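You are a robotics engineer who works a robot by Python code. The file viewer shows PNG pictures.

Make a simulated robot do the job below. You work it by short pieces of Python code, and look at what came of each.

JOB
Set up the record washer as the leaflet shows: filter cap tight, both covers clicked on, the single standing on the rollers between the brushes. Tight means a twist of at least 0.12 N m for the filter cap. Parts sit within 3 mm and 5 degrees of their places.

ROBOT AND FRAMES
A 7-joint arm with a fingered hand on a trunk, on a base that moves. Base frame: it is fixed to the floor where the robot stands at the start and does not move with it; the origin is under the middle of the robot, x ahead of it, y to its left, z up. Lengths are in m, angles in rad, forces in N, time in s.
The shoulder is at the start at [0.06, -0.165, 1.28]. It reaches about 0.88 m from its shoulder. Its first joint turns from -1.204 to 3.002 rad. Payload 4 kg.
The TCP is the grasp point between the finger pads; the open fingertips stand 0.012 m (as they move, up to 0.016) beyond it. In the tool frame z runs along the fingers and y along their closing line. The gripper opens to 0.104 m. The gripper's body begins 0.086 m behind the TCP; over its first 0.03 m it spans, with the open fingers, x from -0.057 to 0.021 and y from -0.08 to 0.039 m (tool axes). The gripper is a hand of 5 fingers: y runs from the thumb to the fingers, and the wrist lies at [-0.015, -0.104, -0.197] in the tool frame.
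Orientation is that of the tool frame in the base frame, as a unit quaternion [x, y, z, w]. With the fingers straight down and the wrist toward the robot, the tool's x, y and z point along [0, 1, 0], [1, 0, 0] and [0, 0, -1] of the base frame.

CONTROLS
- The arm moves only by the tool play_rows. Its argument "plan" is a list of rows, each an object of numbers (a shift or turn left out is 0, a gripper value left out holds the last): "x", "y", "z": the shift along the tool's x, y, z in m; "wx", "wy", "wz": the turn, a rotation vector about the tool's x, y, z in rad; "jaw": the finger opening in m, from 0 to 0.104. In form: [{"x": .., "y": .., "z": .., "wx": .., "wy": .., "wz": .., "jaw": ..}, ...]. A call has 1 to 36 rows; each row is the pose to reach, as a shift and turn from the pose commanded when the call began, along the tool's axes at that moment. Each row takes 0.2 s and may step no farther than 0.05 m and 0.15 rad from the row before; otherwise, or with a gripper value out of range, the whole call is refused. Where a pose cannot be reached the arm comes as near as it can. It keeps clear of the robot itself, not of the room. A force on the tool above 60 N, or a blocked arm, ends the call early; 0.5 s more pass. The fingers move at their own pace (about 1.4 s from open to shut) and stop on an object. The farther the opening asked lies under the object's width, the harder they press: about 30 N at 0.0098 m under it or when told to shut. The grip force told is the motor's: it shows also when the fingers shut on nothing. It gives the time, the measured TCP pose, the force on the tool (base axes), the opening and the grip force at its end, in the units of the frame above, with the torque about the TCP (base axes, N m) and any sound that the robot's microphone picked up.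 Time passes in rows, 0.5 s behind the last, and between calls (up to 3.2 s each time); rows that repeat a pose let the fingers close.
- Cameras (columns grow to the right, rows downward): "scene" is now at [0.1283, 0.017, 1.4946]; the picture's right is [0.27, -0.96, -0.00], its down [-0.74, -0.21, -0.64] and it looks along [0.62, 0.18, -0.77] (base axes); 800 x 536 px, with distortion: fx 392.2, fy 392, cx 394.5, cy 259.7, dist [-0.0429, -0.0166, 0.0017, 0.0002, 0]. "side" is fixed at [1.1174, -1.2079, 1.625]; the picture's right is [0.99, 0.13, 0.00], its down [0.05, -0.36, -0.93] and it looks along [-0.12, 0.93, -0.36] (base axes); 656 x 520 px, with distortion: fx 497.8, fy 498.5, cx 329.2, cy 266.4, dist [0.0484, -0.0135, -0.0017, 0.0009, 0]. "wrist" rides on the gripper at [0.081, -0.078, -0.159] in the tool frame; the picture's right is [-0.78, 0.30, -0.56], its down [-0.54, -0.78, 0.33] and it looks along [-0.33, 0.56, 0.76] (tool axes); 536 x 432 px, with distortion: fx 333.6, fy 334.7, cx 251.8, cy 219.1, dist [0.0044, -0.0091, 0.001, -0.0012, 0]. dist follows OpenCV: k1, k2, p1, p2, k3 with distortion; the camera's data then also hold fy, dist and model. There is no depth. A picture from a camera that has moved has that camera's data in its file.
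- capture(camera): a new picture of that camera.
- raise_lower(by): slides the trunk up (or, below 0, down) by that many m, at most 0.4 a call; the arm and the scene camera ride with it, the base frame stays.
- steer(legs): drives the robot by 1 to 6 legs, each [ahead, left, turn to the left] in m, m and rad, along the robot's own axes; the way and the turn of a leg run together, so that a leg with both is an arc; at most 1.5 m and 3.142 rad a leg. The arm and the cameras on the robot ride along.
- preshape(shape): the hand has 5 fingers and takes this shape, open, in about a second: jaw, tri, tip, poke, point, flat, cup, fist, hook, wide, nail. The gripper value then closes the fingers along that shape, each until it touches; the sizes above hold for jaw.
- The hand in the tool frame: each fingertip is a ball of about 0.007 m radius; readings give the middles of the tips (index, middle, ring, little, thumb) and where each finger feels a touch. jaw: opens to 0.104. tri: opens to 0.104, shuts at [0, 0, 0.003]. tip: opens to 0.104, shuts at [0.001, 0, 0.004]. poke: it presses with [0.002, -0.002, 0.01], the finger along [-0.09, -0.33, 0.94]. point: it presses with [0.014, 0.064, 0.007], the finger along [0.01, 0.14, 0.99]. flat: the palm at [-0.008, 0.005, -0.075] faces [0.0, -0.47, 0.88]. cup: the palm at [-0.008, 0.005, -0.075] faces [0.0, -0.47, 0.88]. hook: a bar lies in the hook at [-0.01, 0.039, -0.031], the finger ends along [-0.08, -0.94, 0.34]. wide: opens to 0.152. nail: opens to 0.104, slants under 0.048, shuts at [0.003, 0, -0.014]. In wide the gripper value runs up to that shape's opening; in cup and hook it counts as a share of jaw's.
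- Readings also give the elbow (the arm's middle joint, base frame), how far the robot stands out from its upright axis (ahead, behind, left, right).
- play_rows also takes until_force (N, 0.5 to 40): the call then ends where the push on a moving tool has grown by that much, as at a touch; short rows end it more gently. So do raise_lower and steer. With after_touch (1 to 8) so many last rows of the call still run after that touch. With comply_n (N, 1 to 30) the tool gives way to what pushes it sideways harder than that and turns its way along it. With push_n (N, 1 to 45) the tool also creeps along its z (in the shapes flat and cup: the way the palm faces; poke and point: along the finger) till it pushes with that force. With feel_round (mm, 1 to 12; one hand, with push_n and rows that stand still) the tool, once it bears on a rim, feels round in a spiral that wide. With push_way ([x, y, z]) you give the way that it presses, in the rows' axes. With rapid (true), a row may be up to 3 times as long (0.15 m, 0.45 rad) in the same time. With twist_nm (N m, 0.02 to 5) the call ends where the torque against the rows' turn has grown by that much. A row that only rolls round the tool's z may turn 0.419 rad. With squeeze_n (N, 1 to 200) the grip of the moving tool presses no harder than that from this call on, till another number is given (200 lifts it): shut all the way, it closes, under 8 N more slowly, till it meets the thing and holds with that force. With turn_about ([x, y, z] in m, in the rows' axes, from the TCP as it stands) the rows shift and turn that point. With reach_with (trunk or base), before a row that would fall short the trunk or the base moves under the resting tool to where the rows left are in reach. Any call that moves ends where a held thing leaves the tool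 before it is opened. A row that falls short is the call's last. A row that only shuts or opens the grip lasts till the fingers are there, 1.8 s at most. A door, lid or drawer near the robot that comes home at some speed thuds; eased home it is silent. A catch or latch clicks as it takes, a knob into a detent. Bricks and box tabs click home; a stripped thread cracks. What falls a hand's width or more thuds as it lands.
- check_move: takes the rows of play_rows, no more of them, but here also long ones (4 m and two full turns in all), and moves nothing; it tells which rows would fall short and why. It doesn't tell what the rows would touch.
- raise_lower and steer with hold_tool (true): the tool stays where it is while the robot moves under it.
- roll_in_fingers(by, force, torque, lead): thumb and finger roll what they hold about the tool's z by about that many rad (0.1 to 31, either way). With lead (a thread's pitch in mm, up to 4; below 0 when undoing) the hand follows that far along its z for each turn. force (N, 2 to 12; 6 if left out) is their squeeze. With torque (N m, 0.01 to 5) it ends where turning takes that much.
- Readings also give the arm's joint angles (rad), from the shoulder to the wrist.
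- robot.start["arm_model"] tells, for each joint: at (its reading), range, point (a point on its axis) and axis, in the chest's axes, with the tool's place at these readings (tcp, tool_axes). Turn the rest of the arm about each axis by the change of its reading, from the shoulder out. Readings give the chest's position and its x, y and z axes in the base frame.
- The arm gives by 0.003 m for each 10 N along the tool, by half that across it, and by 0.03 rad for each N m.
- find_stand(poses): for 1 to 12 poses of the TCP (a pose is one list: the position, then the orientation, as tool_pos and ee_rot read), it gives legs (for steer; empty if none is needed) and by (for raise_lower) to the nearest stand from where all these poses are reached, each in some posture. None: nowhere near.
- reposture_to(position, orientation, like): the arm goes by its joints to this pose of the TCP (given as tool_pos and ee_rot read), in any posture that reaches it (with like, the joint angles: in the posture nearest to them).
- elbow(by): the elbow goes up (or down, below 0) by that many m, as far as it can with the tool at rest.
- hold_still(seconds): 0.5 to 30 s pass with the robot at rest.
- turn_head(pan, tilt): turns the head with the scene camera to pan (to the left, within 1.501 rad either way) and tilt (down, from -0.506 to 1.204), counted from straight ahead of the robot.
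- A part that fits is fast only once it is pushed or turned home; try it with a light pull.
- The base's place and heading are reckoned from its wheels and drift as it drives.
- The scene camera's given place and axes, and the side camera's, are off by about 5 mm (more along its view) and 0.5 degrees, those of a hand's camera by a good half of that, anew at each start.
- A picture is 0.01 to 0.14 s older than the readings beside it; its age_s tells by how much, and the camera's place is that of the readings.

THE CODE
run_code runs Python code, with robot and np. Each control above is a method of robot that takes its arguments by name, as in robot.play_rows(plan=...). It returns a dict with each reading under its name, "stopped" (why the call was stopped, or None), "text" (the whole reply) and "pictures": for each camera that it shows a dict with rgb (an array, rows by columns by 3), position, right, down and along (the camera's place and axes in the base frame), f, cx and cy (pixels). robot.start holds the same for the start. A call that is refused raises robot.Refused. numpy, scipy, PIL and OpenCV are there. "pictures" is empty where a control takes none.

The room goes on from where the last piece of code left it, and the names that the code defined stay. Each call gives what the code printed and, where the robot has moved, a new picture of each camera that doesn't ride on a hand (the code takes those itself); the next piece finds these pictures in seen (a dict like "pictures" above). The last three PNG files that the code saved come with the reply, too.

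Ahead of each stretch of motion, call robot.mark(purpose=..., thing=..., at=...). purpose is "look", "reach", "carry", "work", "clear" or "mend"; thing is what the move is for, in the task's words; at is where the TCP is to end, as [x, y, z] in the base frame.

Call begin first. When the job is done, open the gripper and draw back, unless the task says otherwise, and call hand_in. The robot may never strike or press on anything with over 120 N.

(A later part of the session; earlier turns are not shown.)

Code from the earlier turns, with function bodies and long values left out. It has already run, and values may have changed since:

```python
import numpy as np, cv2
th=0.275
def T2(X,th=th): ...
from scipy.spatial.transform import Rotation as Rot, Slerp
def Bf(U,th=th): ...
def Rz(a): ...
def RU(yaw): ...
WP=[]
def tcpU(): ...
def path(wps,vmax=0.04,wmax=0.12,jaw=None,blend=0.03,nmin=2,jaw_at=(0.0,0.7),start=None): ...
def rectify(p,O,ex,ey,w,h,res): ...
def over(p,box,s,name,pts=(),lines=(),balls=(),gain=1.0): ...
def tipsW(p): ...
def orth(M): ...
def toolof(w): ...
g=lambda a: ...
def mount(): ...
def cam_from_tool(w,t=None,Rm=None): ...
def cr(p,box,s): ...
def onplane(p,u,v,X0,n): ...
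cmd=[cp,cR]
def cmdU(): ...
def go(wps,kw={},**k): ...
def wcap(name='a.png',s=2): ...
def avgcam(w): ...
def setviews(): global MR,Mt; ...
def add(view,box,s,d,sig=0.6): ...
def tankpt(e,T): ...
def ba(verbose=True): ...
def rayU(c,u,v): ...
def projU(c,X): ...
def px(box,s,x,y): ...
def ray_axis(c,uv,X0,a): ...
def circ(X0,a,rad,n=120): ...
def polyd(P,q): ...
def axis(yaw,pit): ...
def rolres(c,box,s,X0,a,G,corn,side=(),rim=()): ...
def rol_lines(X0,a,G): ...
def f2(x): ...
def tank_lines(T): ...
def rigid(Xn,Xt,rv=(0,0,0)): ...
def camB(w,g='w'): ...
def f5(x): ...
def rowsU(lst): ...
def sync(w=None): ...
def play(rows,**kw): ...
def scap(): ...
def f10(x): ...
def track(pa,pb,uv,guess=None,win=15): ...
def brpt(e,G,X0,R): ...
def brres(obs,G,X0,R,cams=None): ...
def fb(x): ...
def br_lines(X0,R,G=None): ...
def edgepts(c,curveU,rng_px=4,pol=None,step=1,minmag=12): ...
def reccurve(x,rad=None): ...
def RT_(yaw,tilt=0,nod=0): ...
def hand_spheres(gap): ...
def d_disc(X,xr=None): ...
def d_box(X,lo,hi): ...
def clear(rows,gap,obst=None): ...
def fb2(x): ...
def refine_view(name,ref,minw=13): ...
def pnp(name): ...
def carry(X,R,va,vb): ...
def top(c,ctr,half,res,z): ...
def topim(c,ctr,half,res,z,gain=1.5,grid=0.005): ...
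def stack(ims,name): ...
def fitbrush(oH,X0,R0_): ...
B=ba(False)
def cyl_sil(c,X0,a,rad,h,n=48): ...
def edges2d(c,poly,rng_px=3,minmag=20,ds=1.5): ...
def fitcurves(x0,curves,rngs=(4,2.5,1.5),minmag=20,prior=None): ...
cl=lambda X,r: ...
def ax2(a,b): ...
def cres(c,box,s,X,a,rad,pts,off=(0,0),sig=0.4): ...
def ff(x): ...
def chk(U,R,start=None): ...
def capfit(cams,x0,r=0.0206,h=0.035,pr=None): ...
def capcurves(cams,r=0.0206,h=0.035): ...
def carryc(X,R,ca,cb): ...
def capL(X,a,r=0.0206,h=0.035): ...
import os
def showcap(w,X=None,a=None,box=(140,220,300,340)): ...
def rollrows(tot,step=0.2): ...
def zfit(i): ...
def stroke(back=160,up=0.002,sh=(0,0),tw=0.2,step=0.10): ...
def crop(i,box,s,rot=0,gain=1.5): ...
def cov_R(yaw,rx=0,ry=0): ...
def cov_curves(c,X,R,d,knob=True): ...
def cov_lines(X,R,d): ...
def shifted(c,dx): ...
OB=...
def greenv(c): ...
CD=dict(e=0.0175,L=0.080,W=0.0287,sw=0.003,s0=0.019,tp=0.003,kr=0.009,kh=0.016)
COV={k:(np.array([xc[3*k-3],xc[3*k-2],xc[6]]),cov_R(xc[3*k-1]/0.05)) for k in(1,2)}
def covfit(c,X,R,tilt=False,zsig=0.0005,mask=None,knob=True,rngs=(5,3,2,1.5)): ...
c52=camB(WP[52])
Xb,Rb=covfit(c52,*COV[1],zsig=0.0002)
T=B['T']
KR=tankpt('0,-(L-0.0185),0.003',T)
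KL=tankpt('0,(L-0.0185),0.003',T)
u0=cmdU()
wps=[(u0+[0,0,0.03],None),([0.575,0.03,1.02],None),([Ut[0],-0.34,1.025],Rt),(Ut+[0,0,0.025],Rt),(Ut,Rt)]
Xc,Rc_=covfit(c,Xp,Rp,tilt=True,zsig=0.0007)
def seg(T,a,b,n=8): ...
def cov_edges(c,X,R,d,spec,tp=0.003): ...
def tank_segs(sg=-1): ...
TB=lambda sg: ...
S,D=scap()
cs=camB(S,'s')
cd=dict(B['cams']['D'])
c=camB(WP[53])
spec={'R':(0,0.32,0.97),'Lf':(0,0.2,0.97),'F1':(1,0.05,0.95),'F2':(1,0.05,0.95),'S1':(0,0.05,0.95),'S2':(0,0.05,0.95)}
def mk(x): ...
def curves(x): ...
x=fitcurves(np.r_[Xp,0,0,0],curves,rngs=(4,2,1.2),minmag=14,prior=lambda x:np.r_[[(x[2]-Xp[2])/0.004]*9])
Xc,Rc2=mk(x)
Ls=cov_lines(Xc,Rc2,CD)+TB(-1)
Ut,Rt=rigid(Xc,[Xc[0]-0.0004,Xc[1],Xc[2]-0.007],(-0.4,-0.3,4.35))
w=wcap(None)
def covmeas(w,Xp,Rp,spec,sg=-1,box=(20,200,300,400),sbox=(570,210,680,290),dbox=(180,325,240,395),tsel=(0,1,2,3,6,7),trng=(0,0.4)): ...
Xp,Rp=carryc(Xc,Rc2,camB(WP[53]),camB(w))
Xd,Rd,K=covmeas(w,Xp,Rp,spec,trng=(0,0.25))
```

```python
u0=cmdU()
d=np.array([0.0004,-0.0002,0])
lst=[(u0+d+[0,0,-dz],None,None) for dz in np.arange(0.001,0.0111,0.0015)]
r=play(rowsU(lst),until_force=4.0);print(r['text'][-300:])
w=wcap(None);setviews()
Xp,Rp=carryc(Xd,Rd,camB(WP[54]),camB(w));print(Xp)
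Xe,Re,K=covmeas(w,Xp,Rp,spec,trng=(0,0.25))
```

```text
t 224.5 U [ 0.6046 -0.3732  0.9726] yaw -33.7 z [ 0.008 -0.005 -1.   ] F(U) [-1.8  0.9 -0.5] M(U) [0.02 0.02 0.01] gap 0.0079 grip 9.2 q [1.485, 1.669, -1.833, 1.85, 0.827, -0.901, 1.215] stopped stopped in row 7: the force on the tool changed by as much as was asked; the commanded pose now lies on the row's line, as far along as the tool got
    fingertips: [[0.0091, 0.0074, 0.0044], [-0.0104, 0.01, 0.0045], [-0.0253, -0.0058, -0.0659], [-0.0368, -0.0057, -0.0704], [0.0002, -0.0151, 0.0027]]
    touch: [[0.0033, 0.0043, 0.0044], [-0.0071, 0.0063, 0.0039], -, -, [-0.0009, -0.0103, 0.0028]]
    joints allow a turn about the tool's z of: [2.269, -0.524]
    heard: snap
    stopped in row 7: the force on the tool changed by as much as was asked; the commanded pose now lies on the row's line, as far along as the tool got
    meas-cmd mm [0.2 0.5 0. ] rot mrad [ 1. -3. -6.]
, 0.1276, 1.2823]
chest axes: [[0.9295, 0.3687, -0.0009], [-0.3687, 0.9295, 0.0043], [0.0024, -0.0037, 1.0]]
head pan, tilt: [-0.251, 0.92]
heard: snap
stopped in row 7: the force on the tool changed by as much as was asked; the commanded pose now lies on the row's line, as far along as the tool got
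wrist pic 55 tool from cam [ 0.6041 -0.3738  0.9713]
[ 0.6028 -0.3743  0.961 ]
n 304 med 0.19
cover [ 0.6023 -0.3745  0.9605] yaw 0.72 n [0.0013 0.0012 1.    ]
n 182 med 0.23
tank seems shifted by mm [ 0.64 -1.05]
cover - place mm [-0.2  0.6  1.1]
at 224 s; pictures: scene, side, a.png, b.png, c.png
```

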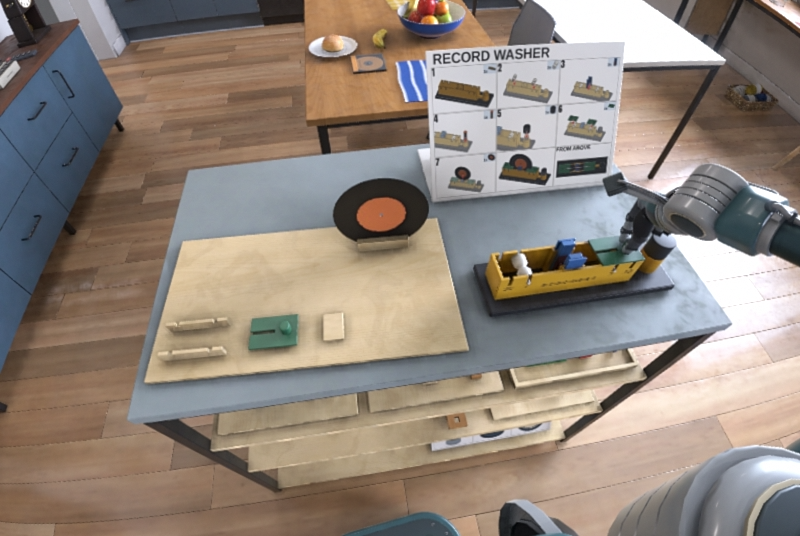

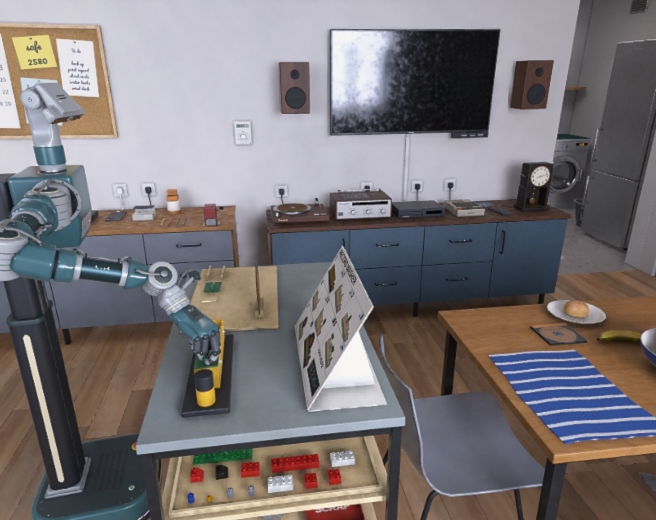

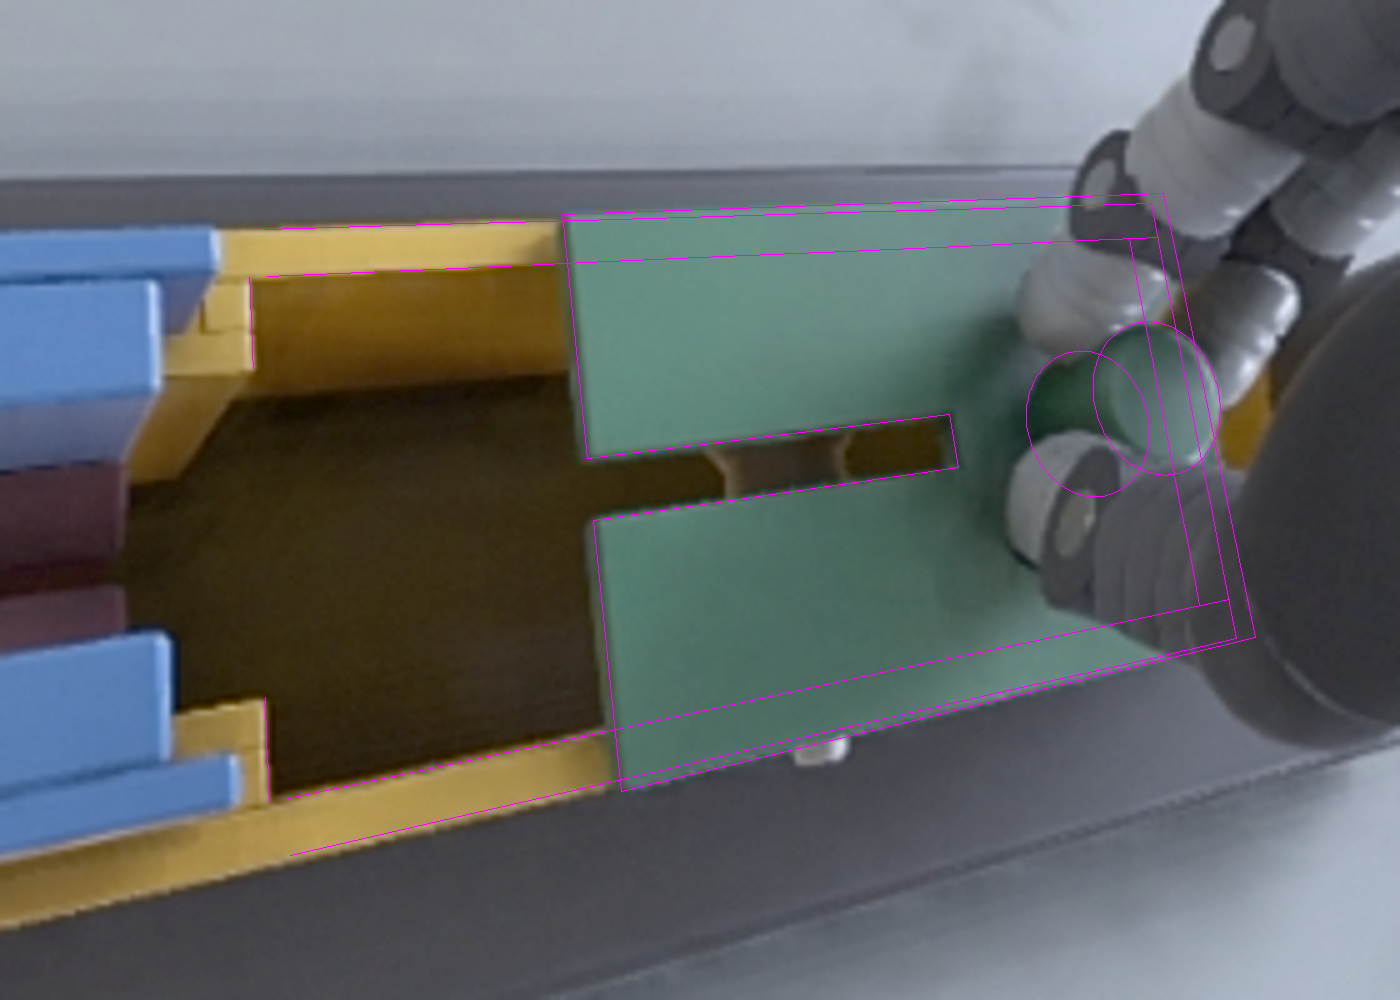

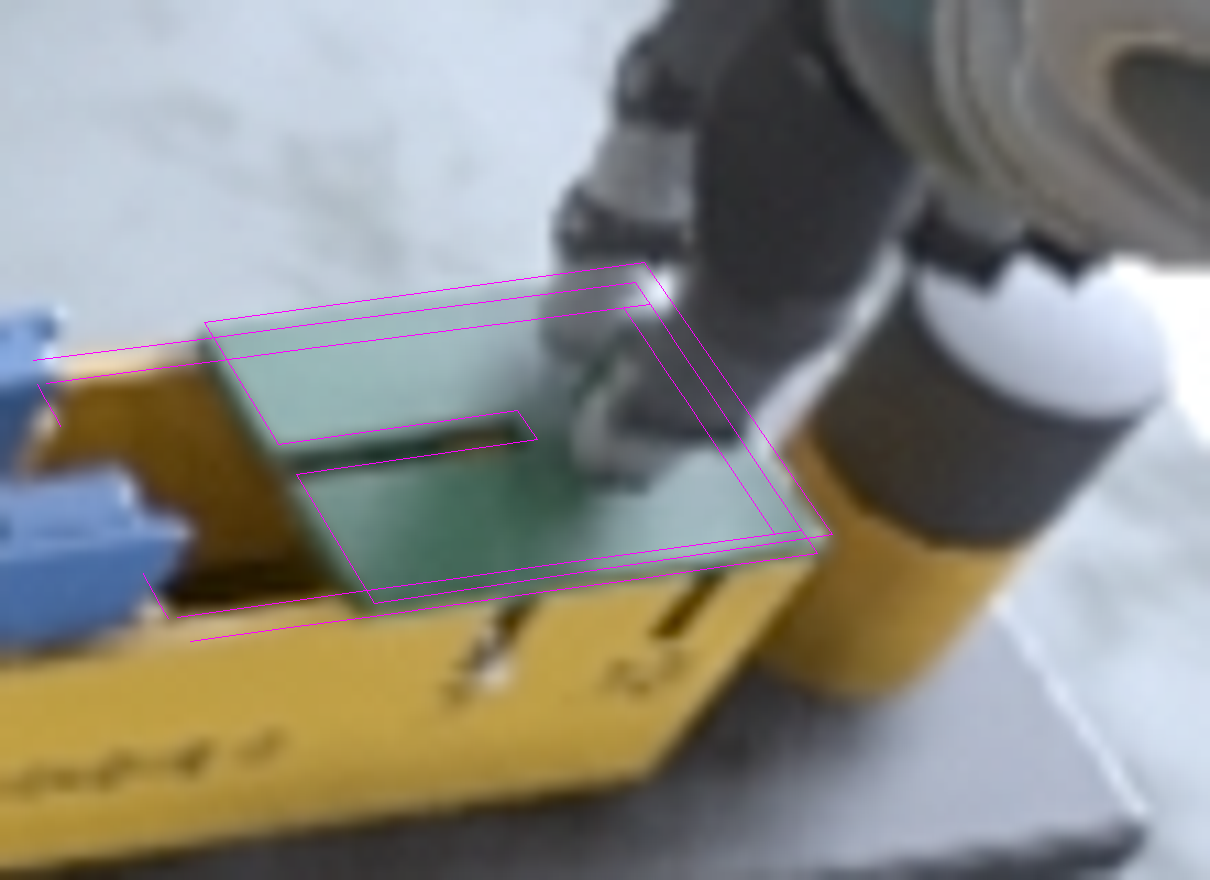

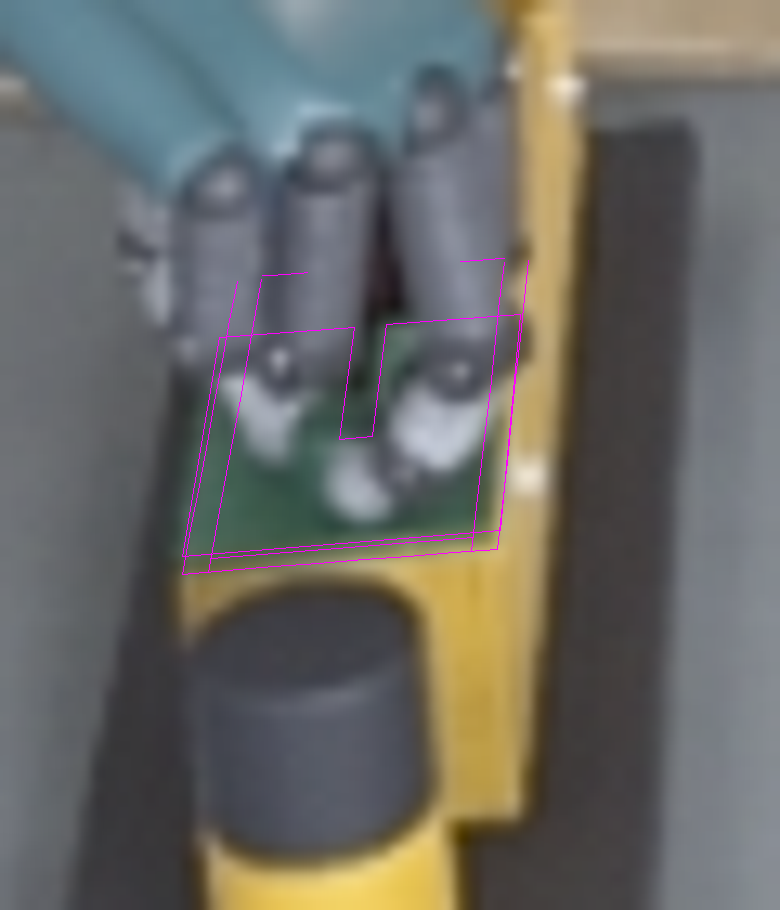

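```python
robot.mark(purpose='work',thing='cover',at=list(Bf(tcpU())))
z0=cmdU()[2]
r=play([{'z':0.001*k} for k in range(1,6)],until_force=8);print('pressed',cmdU()[2]-z0)
dz=z0-cmdU()[2]
r=play([{'z':-dz}]+[{'z':-dz-0.0006*k} for k in (1,2)]+[{'z':-dz-0.0012}]*2)
w=wcap(None);setviews()
Xe2,Re2,K=covmeas(w,Xe,Re,spec,trng=(0,0.25))
```

```text
t 226.2 U [ 0.6044 -0.3729  0.9726] yaw -33.7 z [ 0.008 -0.005 -1.   ] F(U) [-1.7  0.3 -0.1] M(U) [0.03 0.03 0.01] gap 0.0078 grip 8.8 q [1.482, 1.669, -1.829, 1.85, 0.827, -0.899, 1.216] stopped stopped in row 5: the force on the tool changed by as much as was asked; the commanded pose now lies on the row's line, as far along as the tool got
    fingertips: [[0.0091, 0.0074, 0.0044], [-0.0099, 0.0106, 0.0041], [-0.0253, -0.0058, -0.0659], [-0.0368, -0.0057, -0.0704], [0.0002, -0.0151, 0.0027]]
    touch: [[0.0043, 0.0042, 0.0043], [-0.007, 0.0055, 0.0046], -, -, [-0.0006, -0.01, 0.004]]
    joints allow a turn about the tool's z of: [2.269, -0.524]
    stopped in row 5: the force on the tool changed by as much as was asked; the commanded pose now lies on the row's line, as far along as the tool got
    meas-cmd mm [0.  0.7 0. ] rot mrad [ 1. -3. -6.]
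pressed 0.0
t 227.2 U [ 0.6044 -0.3729  0.9726] yaw -33.7 z [ 0.008 -0.005 -1.   ] F(U) [-1.3 -0.7  0.8] M(U) [ 0.01  0.04 -0.02] gap 0.0078 grip 9.0 q [1.482, 1.669, -1.829, 1.852, 0.826, -0.899, 1.216] stopped None
    mean force: [-0.83, -0.5, 0.31]
    fingertips: [[0.0091, 0.0074, 0.0044], [-0.0099, 0.0106, 0.0041], [-0.0253, -0.0058, -0.0659], [-0.0368, -0.0057, -0.0704], [0.0002, -0.0151, 0.0027]]
    touch: [[0.0042, 0.0045, 0.0041], [-0.0064, 0.0059, 0.0039], -, -, [-0.001, -0.0107, 0.0039]]
    joints allow a turn about the tool's z of: [2.269, -0.524]
    meas-cmd mm [ 0.   0.7 -1.2] rot mrad [ 1. -3. -6.]
wrist pic 56 tool from cam [ 0.6039 -0.3736  0.9713]
n 307 med 0.21
cover [ 0.6024 -0.3746  0.9605] yaw 0.7 n [ 0.0015 -0.0013  1.    ]
n 179 med 0.2
tank seems shifted by mm [ 0.68 -1.13]
cover - place mm [-0.2  0.6  1.1]
at 227 s; pictures: scene, side, a.png, b.png, c.png
```

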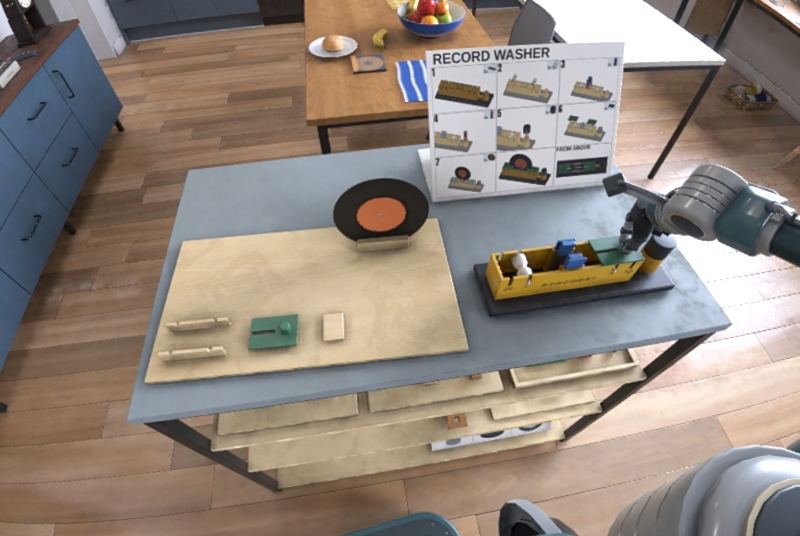

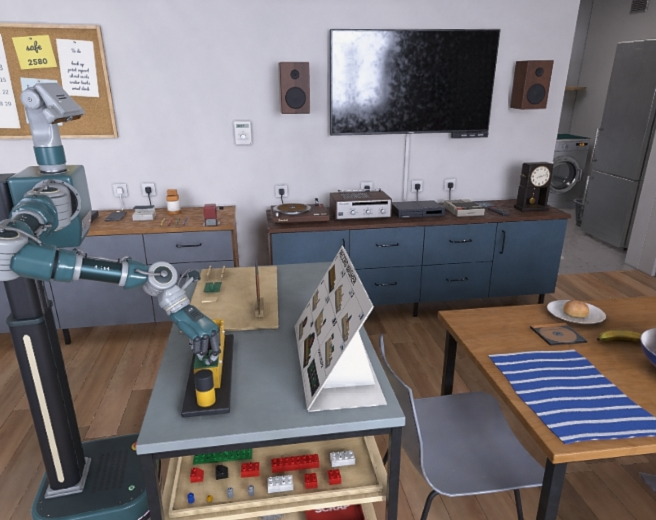

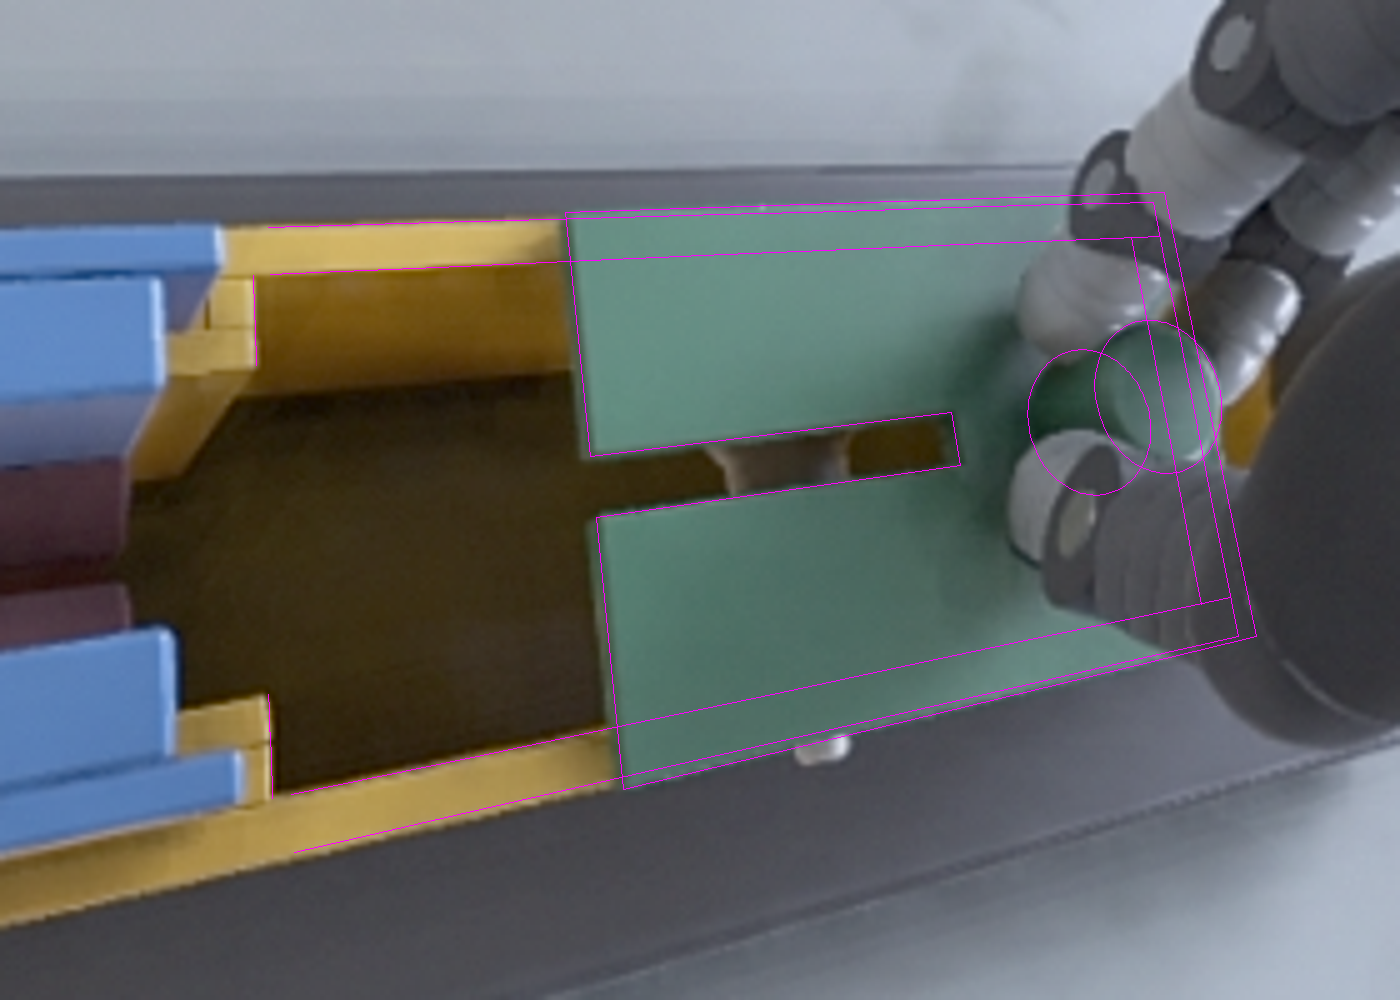

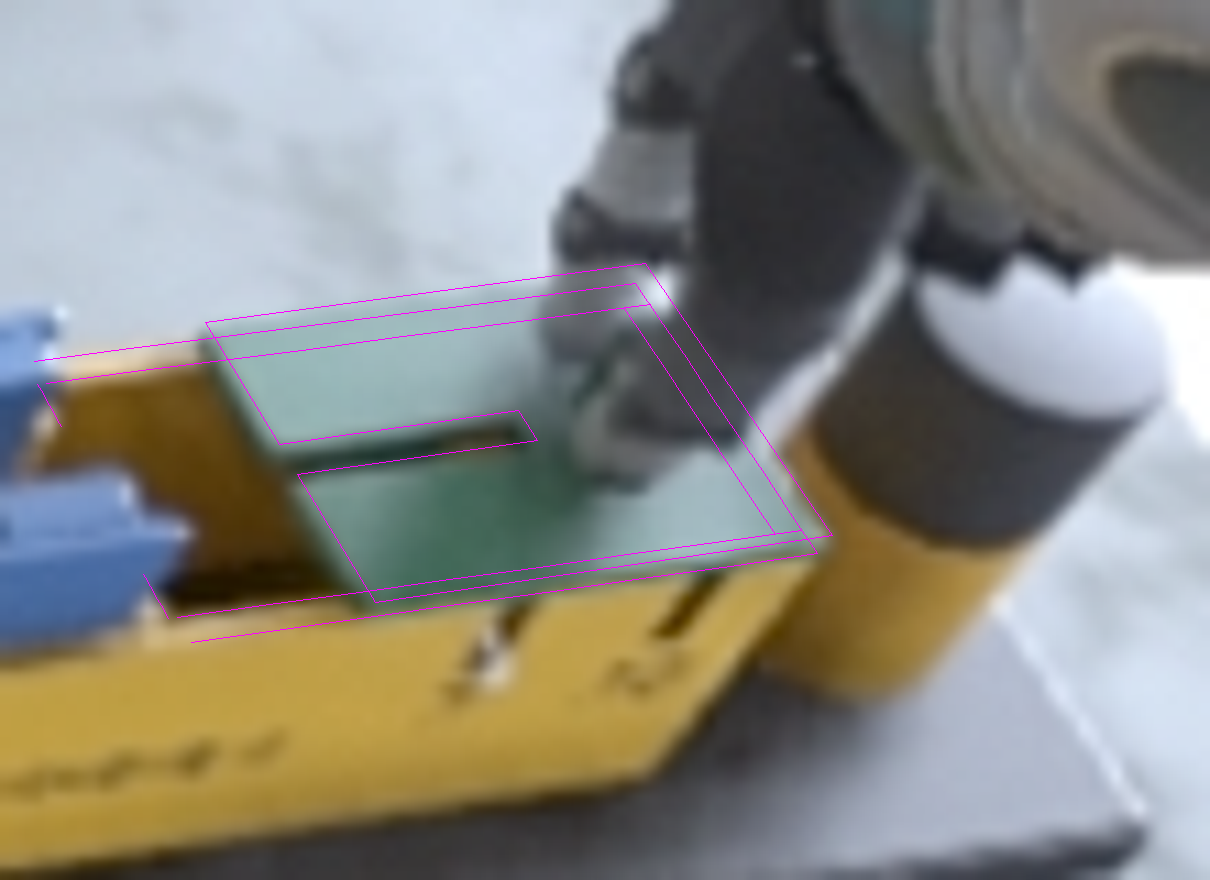

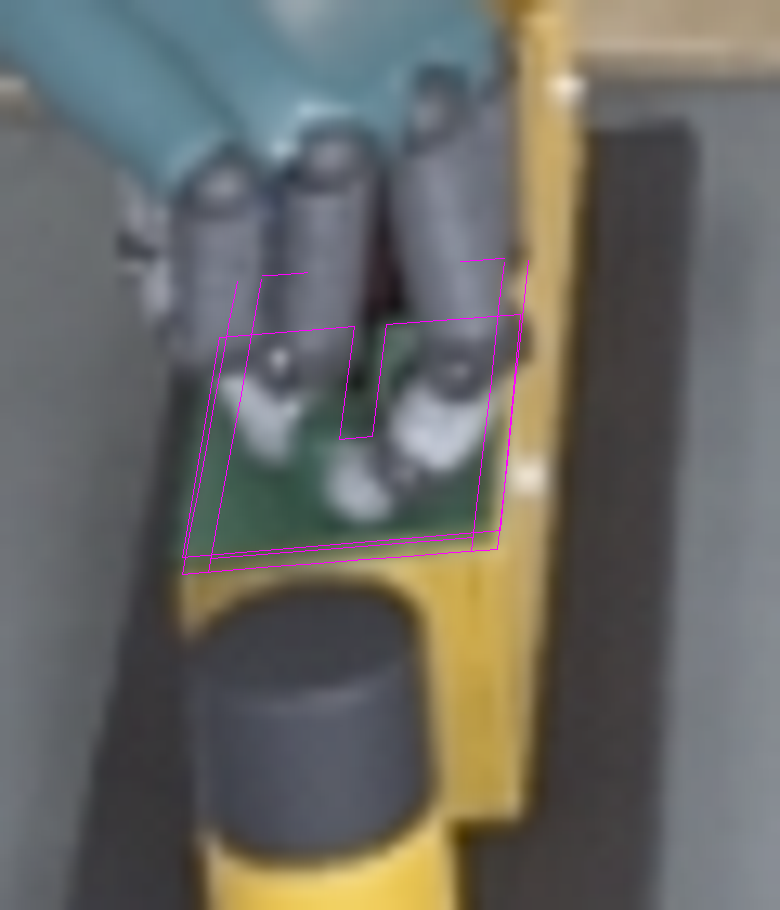

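```python
r=play([{'z':-0.0007*k} for k in range(1,7)],until_force=2.2)
w=wcap(None);setviews()
Xe2,Re2,K=covmeas(w,Xe,Re,spec,trng=(0,0.25))
for f_ in('b.png','c.png'): os.remove(f_)
```

```text
t 228.3 U [ 0.6045 -0.3731  0.9728] yaw -33.7 z [ 0.008 -0.005 -1.   ] F(U) [-1.5 -0.1 -1.8] M(U) [-0.01 -0.04 -0.01] gap 0.0075 grip 9.1 q [1.48, 1.669, -1.827, 1.852, 0.826, -0.899, 1.218] stopped stopped in row 3: the force on the tool changed by as much as was asked; the commanded pose now lies on the row's line, as far along as the tool got
    fingertips: [[0.0091, 0.0074, 0.0044], [-0.008, 0.0112, 0.0033], [-0.0253, -0.0058, -0.0659], [-0.0368, -0.0057, -0.0704], [0.0002, -0.0151, 0.0027]]
    touch: [[0.0045, 0.0038, 0.0041], [-0.0071, 0.0058, 0.0048], -, -, [-0.0011, -0.0091, 0.0025]]
    joints allow a turn about the tool's z of: [2.269, -0.524]
    stopped in row 3: the force on the tool changed by as much as was asked; the commanded pose now lies on the row's line, as far along as the tool got
    meas-cmd mm [ 0.1  0.6 -1. ] rot mrad [ 1. -3. -6.]
wrist pic 57 tool from cam [ 0.604  -0.3737  0.9716]
n 295 med 0.2
cover [ 0.6023 -0.3746  0.9605] yaw 0.69 n [-0.0015  0.0018  1.    ]
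n 180 med 0.19
tank seems shifted by mm [ 0.67 -1.14]
cover - place mm [-0.2  0.6  1.2]
at 228 s; pictures: scene, side, a.png
```

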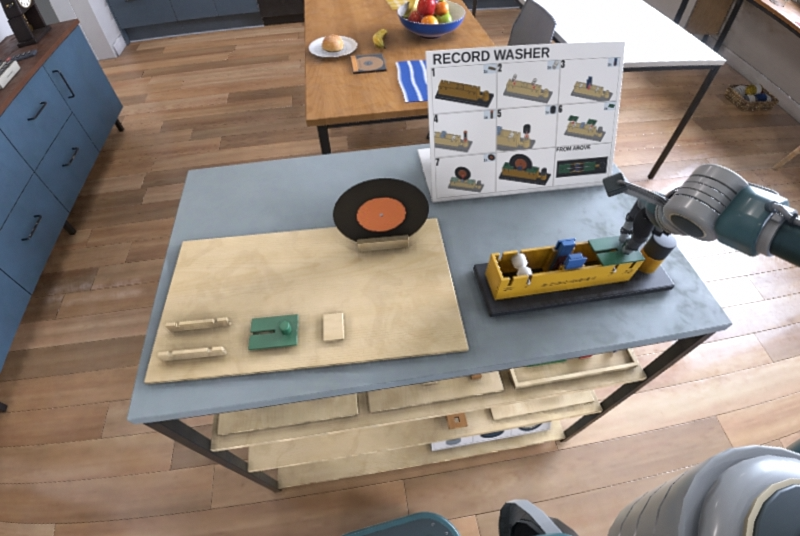

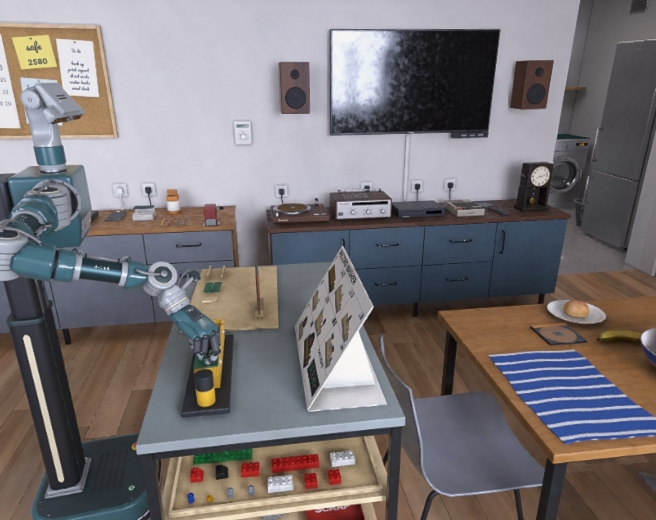

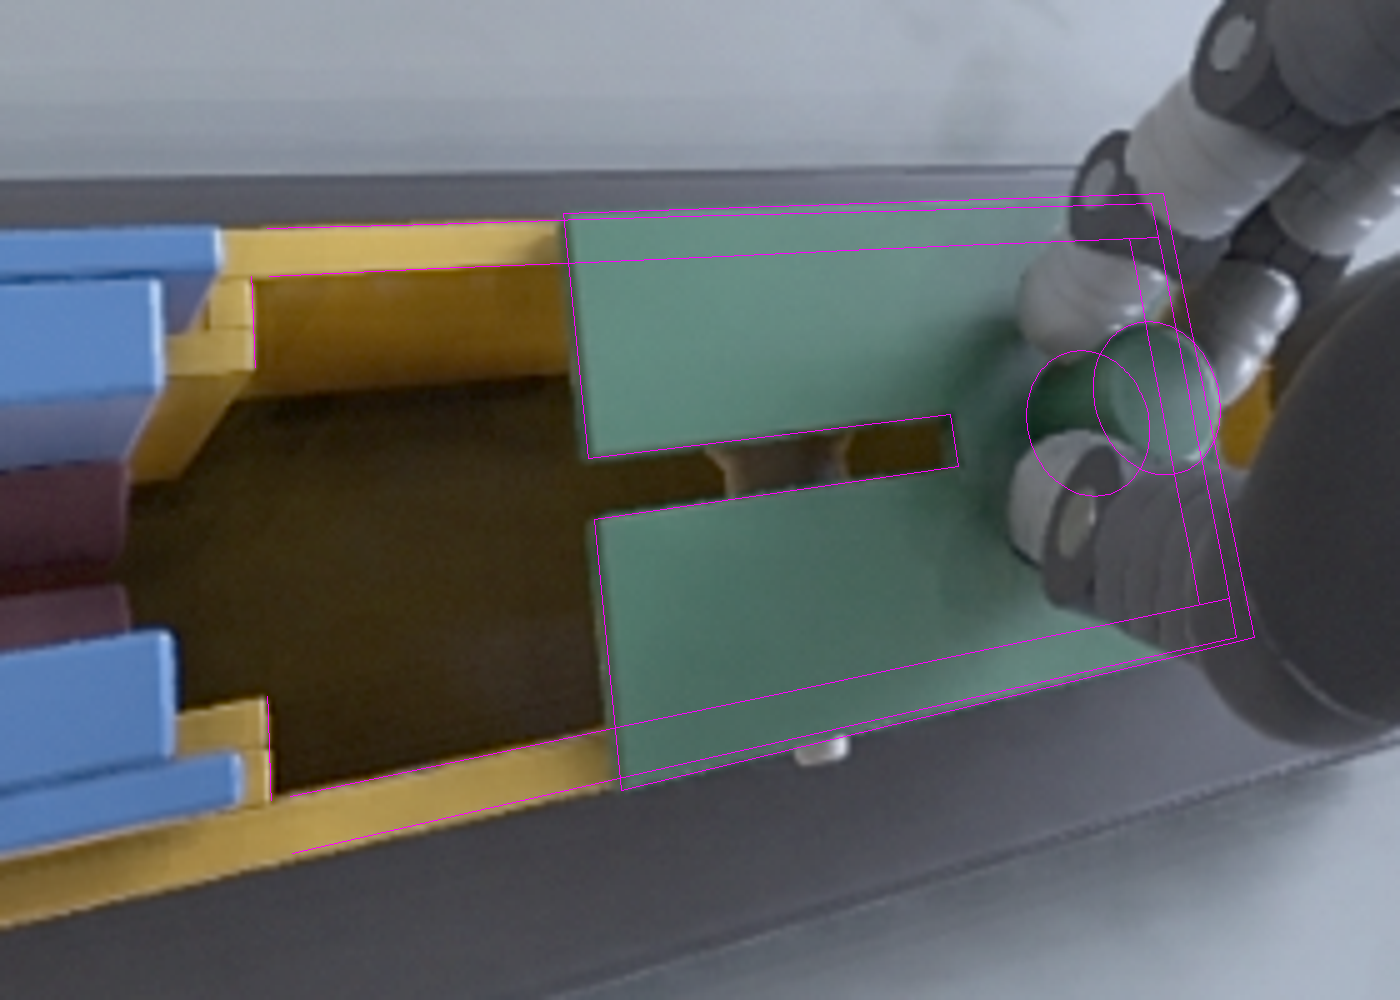

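```python
u0=cmdU();print(u0)
YP=115
wps=[(u0+[0,0,0.025],None),([0.595,-0.33,1.03],RU(-20)),([0.575,-0.05,1.035],RU(50)),([0.568,0.20,1.00],RU(YP-5)),([0.5684,0.2316,0.965],RU(YP)),([0.5684,0.2316,0.938],RU(YP))]
rows=path(wps,start=tuple(cmd),vmax=0.04,wmax=0.14,blend=0.018)
OB['cover1']=lambda X:np.maximum(np.hypot(X[:,0]-0.602,X[:,1]+0.3745)-0.009,X[:,2]-0.976)
print(len(rows),clear(rows,0.036,OB));print(robot.check_move(plan=rows)['text'])
leg=[([0.595,-0.33,1.03],-20),([0.575,-0.05,1.035],50),([0.5684,0.2316,0.96],YP),([0.5684,0.2316,0.91],YP),([0.5684,0.2316,0.95],YP),([0.57,0.15,1.0],70),([0.58,0.0,1.01],0),([0.60,-0.13,1.01],YP-177),([0.601,-0.1515,0.97],YP-177)]
print(chk([l[0] for l in leg],[RU(l[1]) for l in leg]))
```

```text
[ 0.6044 -0.3737  0.9738]
23 {'record': (0.0949, 13, [-0.045, 0.036, -0.056]), 'cap': (0.0308, 0, [0.0, 0.034, -0.008]), 'brush': (0.0397, 2, [0.0, -0.026, 0.003]), 'cover1': (0.0075, 0, [0.0, -0.026, 0.003])}
every row is in reach
fingertips at the last pose, as now bent (base frame): [[0.474, 0.378, 0.932], [0.485, 0.393, 0.932], [0.508, 0.391, 1.002], [0.517, 0.398, 1.006], [0.495, 0.367, 0.933]]
every row is in reach
fingertips at the last pose, as now bent (base frame): [[0.631, 0.02, 0.964], [0.621, 0.004, 0.964], [0.598, 0.005, 1.034], [0.588, -0.003, 1.038], [0.609, 0.029, 0.965]]
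at 228 s; pictures: scene, side
```

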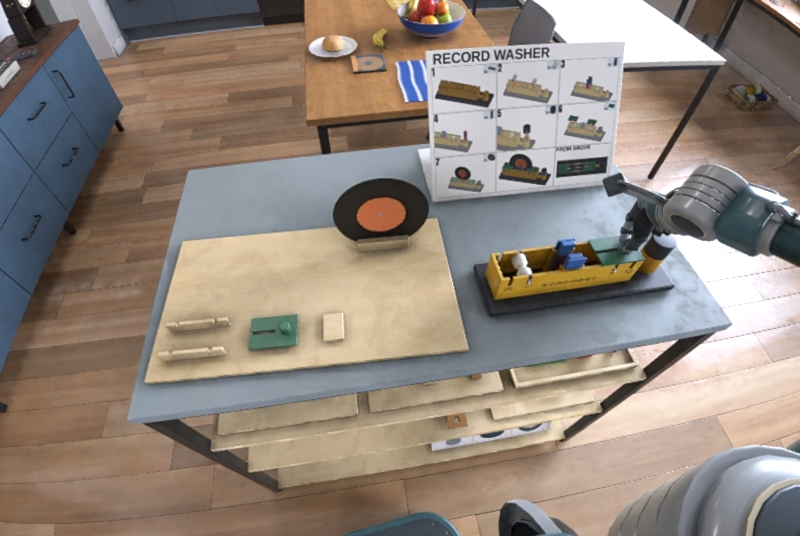

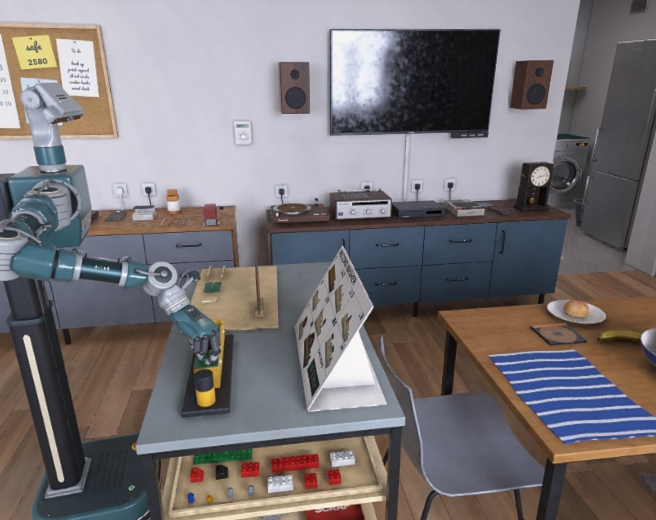

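```python
robot.mark(purpose='clear',thing='cover',at=list(Bf(u0+[0,0,0.03])))
r=play([{'jaw':0.036}])
robot.mark(purpose='reach',thing='second cover',at=list(Bf([0.5684,0.2316,0.910])))
r=go(wps,vmax=0.04,wmax=0.14,blend=0.018)
print(T2(r['elbow']))
w=wcap('w.png');setviews()
c=camB(w);X2,R2=covfit(c,*COV[2],zsig=0.0002)
over(c,(130,200,330,400),5,'c.png',lines=cov_lines(X2,R2,CD),gain=1.5)
```

```text
t 230.1 U [ 0.6031 -0.3716  0.9732] yaw -33.7 z [ 0.008 -0.005 -1.   ] F(U) [ 0.1 -0.1 -1. ] M(U) [-0.06 -0.    0.02] gap 0.0339 grip 0.1 q [1.482, 1.669, -1.826, 1.852, 0.827, -0.901, 1.215] stopped None
    mean force: [-0.07, -0.16, -0.31]
    fingertips: [[0.0094, 0.0244, 0.0041], [-0.0082, 0.0249, 0.0048], [-0.0252, -0.0066, -0.0565], [-0.0356, -0.008, -0.062], [0.0002, -0.0264, 0.0025]]
    joints allow a turn about the tool's z of: [2.269, -0.524]
    meas-cmd mm [-1.3  2.  -0.6] rot mrad [ 1. -3. -6.]
t 235.2 U [0.5702 0.2318 0.9357] yaw 114.6 z [-0.002 -0.002 -1.   ] F(U) [-0.3 -0.7 -0.5] M(U) [0.03 0.   0.  ] gap 0.0339 grip 0.2 q [1.323, 0.436, -1.669, 1.553, 1.876, -0.939, -0.972] stopped None
    fingertips: [[0.0094, 0.0244, 0.0041], [-0.0082, 0.0249, 0.0048], [-0.0252, -0.0066, -0.0565], [-0.0356, -0.008, -0.062], [0.0002, -0.0264, 0.0025]]
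    joints allow a turn about the tool's z of: [3.491, -2.269]
    meas-cmd mm [ 1.8  0.2 -2.3] rot mrad [-2.  2. -7.]
[ 0.5112 -0.1439  1.2038]
wrist pic 58 tool from cam [0.57   0.2326 0.9355]
n 277 med 0.03
cover [0.5668 0.2317 0.8975] yaw -2.36 normal [0.0003 0.0005 1.    ]
at 235 s; pictures: scene, side, w.png, c.png
```

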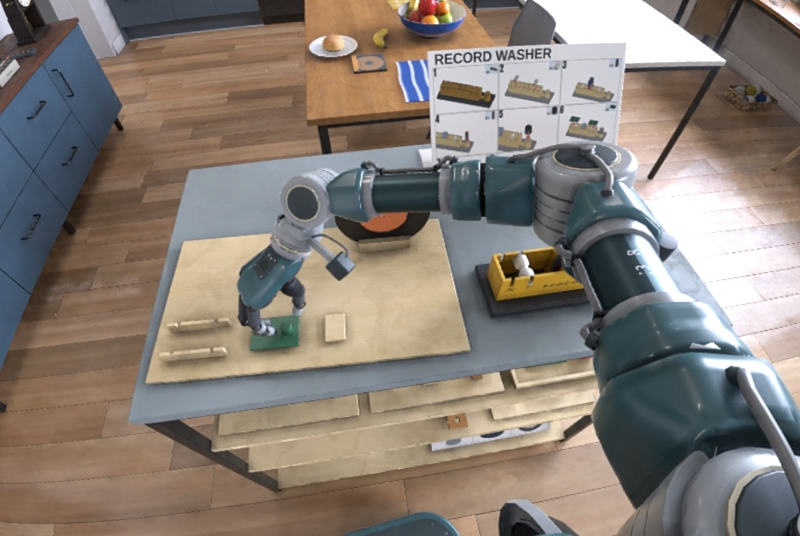

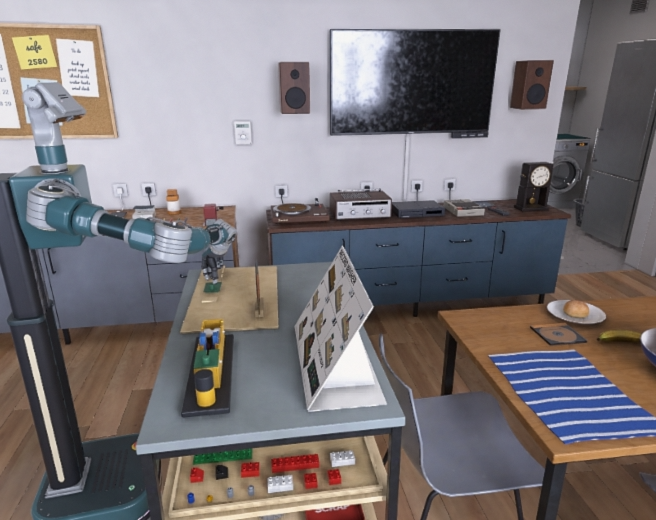

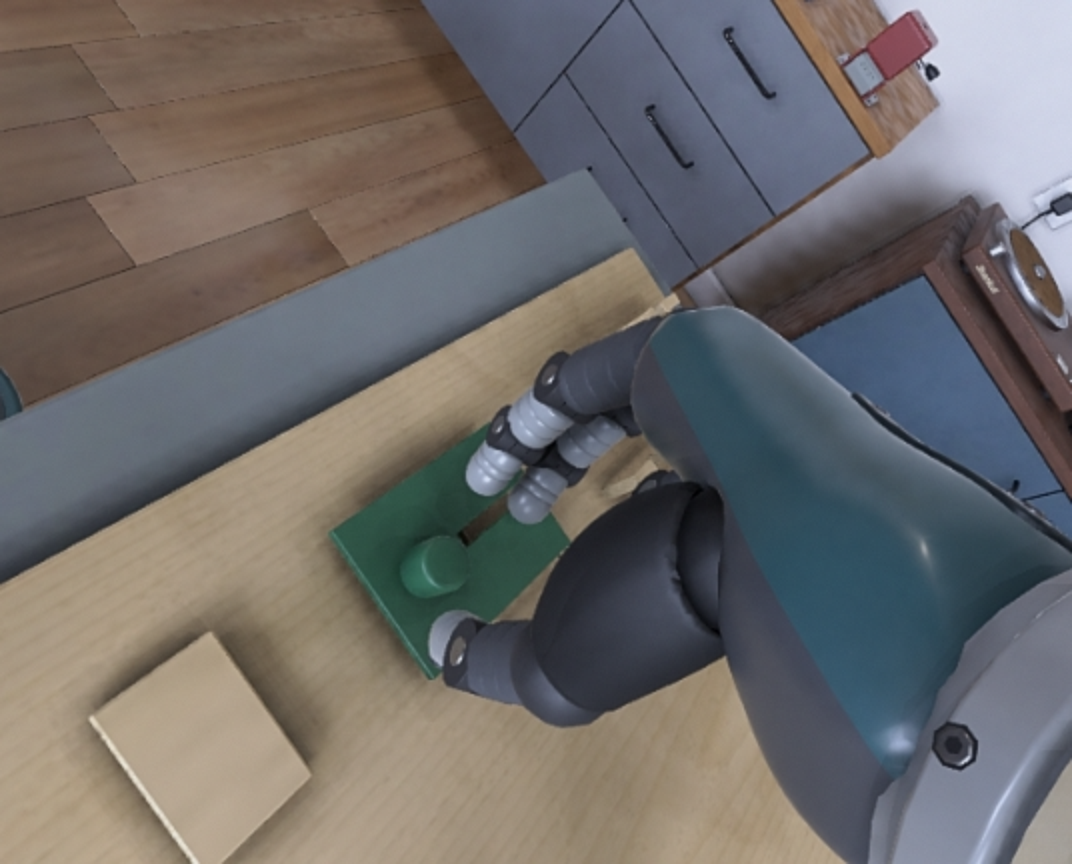

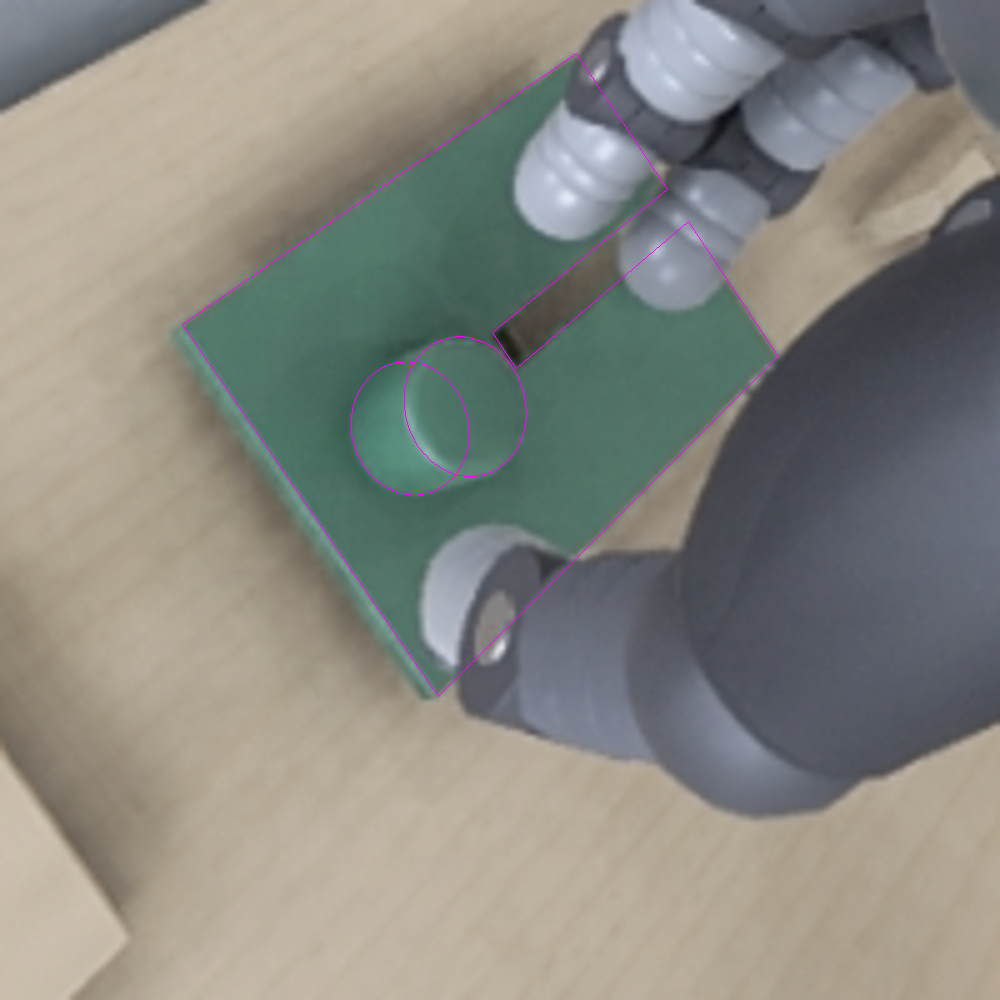

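```python
off=(T2(toolof(WP[58])[0])+tcpU())/2-cmdU();print(off)
tgt=np.array([0.5650,0.2320,0.9098])-off*[1,1,0.8]
r=go([(tgt,RU(YP))],vmax=0.015,kw=dict(until_force=4))
r=play([{'jaw':0.0},{'jaw':0.0},{'jaw':0.0}],squeeze_n=9)
w=wcap(None);setviews()
c59=camB(w);X2b,R2b=covfit(c59,X2,R2,zsig=0.0002)
over(c59,(130,200,330,400),5,'c.png',lines=cov_lines(X2b,R2b,CD),gain=1.5)
```

```text
[ 0.0017  0.0006 -0.0024]
t 236.7 U [0.5659 0.233  0.9113] yaw 114.6 z [-0.004 -0.002 -1.   ] F(U) [-0.5  0.2  0.5] M(U) [ 0.04 -0.   -0.01] gap 0.034 grip 0.1 q [1.276, 0.429, -1.679, 1.536, 1.845, -0.909, -0.99] stopped None
    fingertips: [[0.0094, 0.0244, 0.0041], [-0.0082, 0.0249, 0.0048], [-0.0252, -0.0066, -0.0565], [-0.0356, -0.008, -0.062], [0.0002, -0.0264, 0.0025]]
    touch: [-, [-0.0117, 0.0231, 0.0119], -, -, -]
    joints allow a turn about the tool's z of: [3.491, -2.269]
    meas-cmd mm [ 2.6  1.6 -0.4] rot mrad [-2.  4. -7.]
t 238.2 U [0.5661 0.2324 0.9112] yaw 114.6 z [-0.002 -0.002 -1.   ] F(U) [0.  1.1 0.7] M(U) [ 0.03 -0.02  0.04] gap 0.0108 grip 6.2 q [1.276, 0.429, -1.679, 1.536, 1.845, -0.909, -0.99] stopped None
    mean force: [-0.04, 0.06, 0.68]
    fingertips: [[0.0081, 0.0079, 0.004], [-0.0082, 0.0091, 0.0036], [-0.0252, -0.0059, -0.0567], [-0.0364, -0.0079, -0.0628], [-0.0002, -0.018, 0.0028]]
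    touch: [[0.0041, 0.0031, 0.004], [-0.0058, 0.0043, 0.0042], -, -, [-0.0001, -0.0116, 0.0033]]
    joints allow a turn about the tool's z of: [3.491, -2.269]
    meas-cmd mm [ 2.8  1.  -0.5] rot mrad [-2.  2. -7.]
wrist pic 59 tool from cam [0.5667 0.2318 0.9101]
n 177 med 0.15
cover [0.5671 0.2303 0.8975] yaw -0.49 normal [0.0006 0.0012 1.    ]
at 238 s; pictures: scene, side, c.png
```

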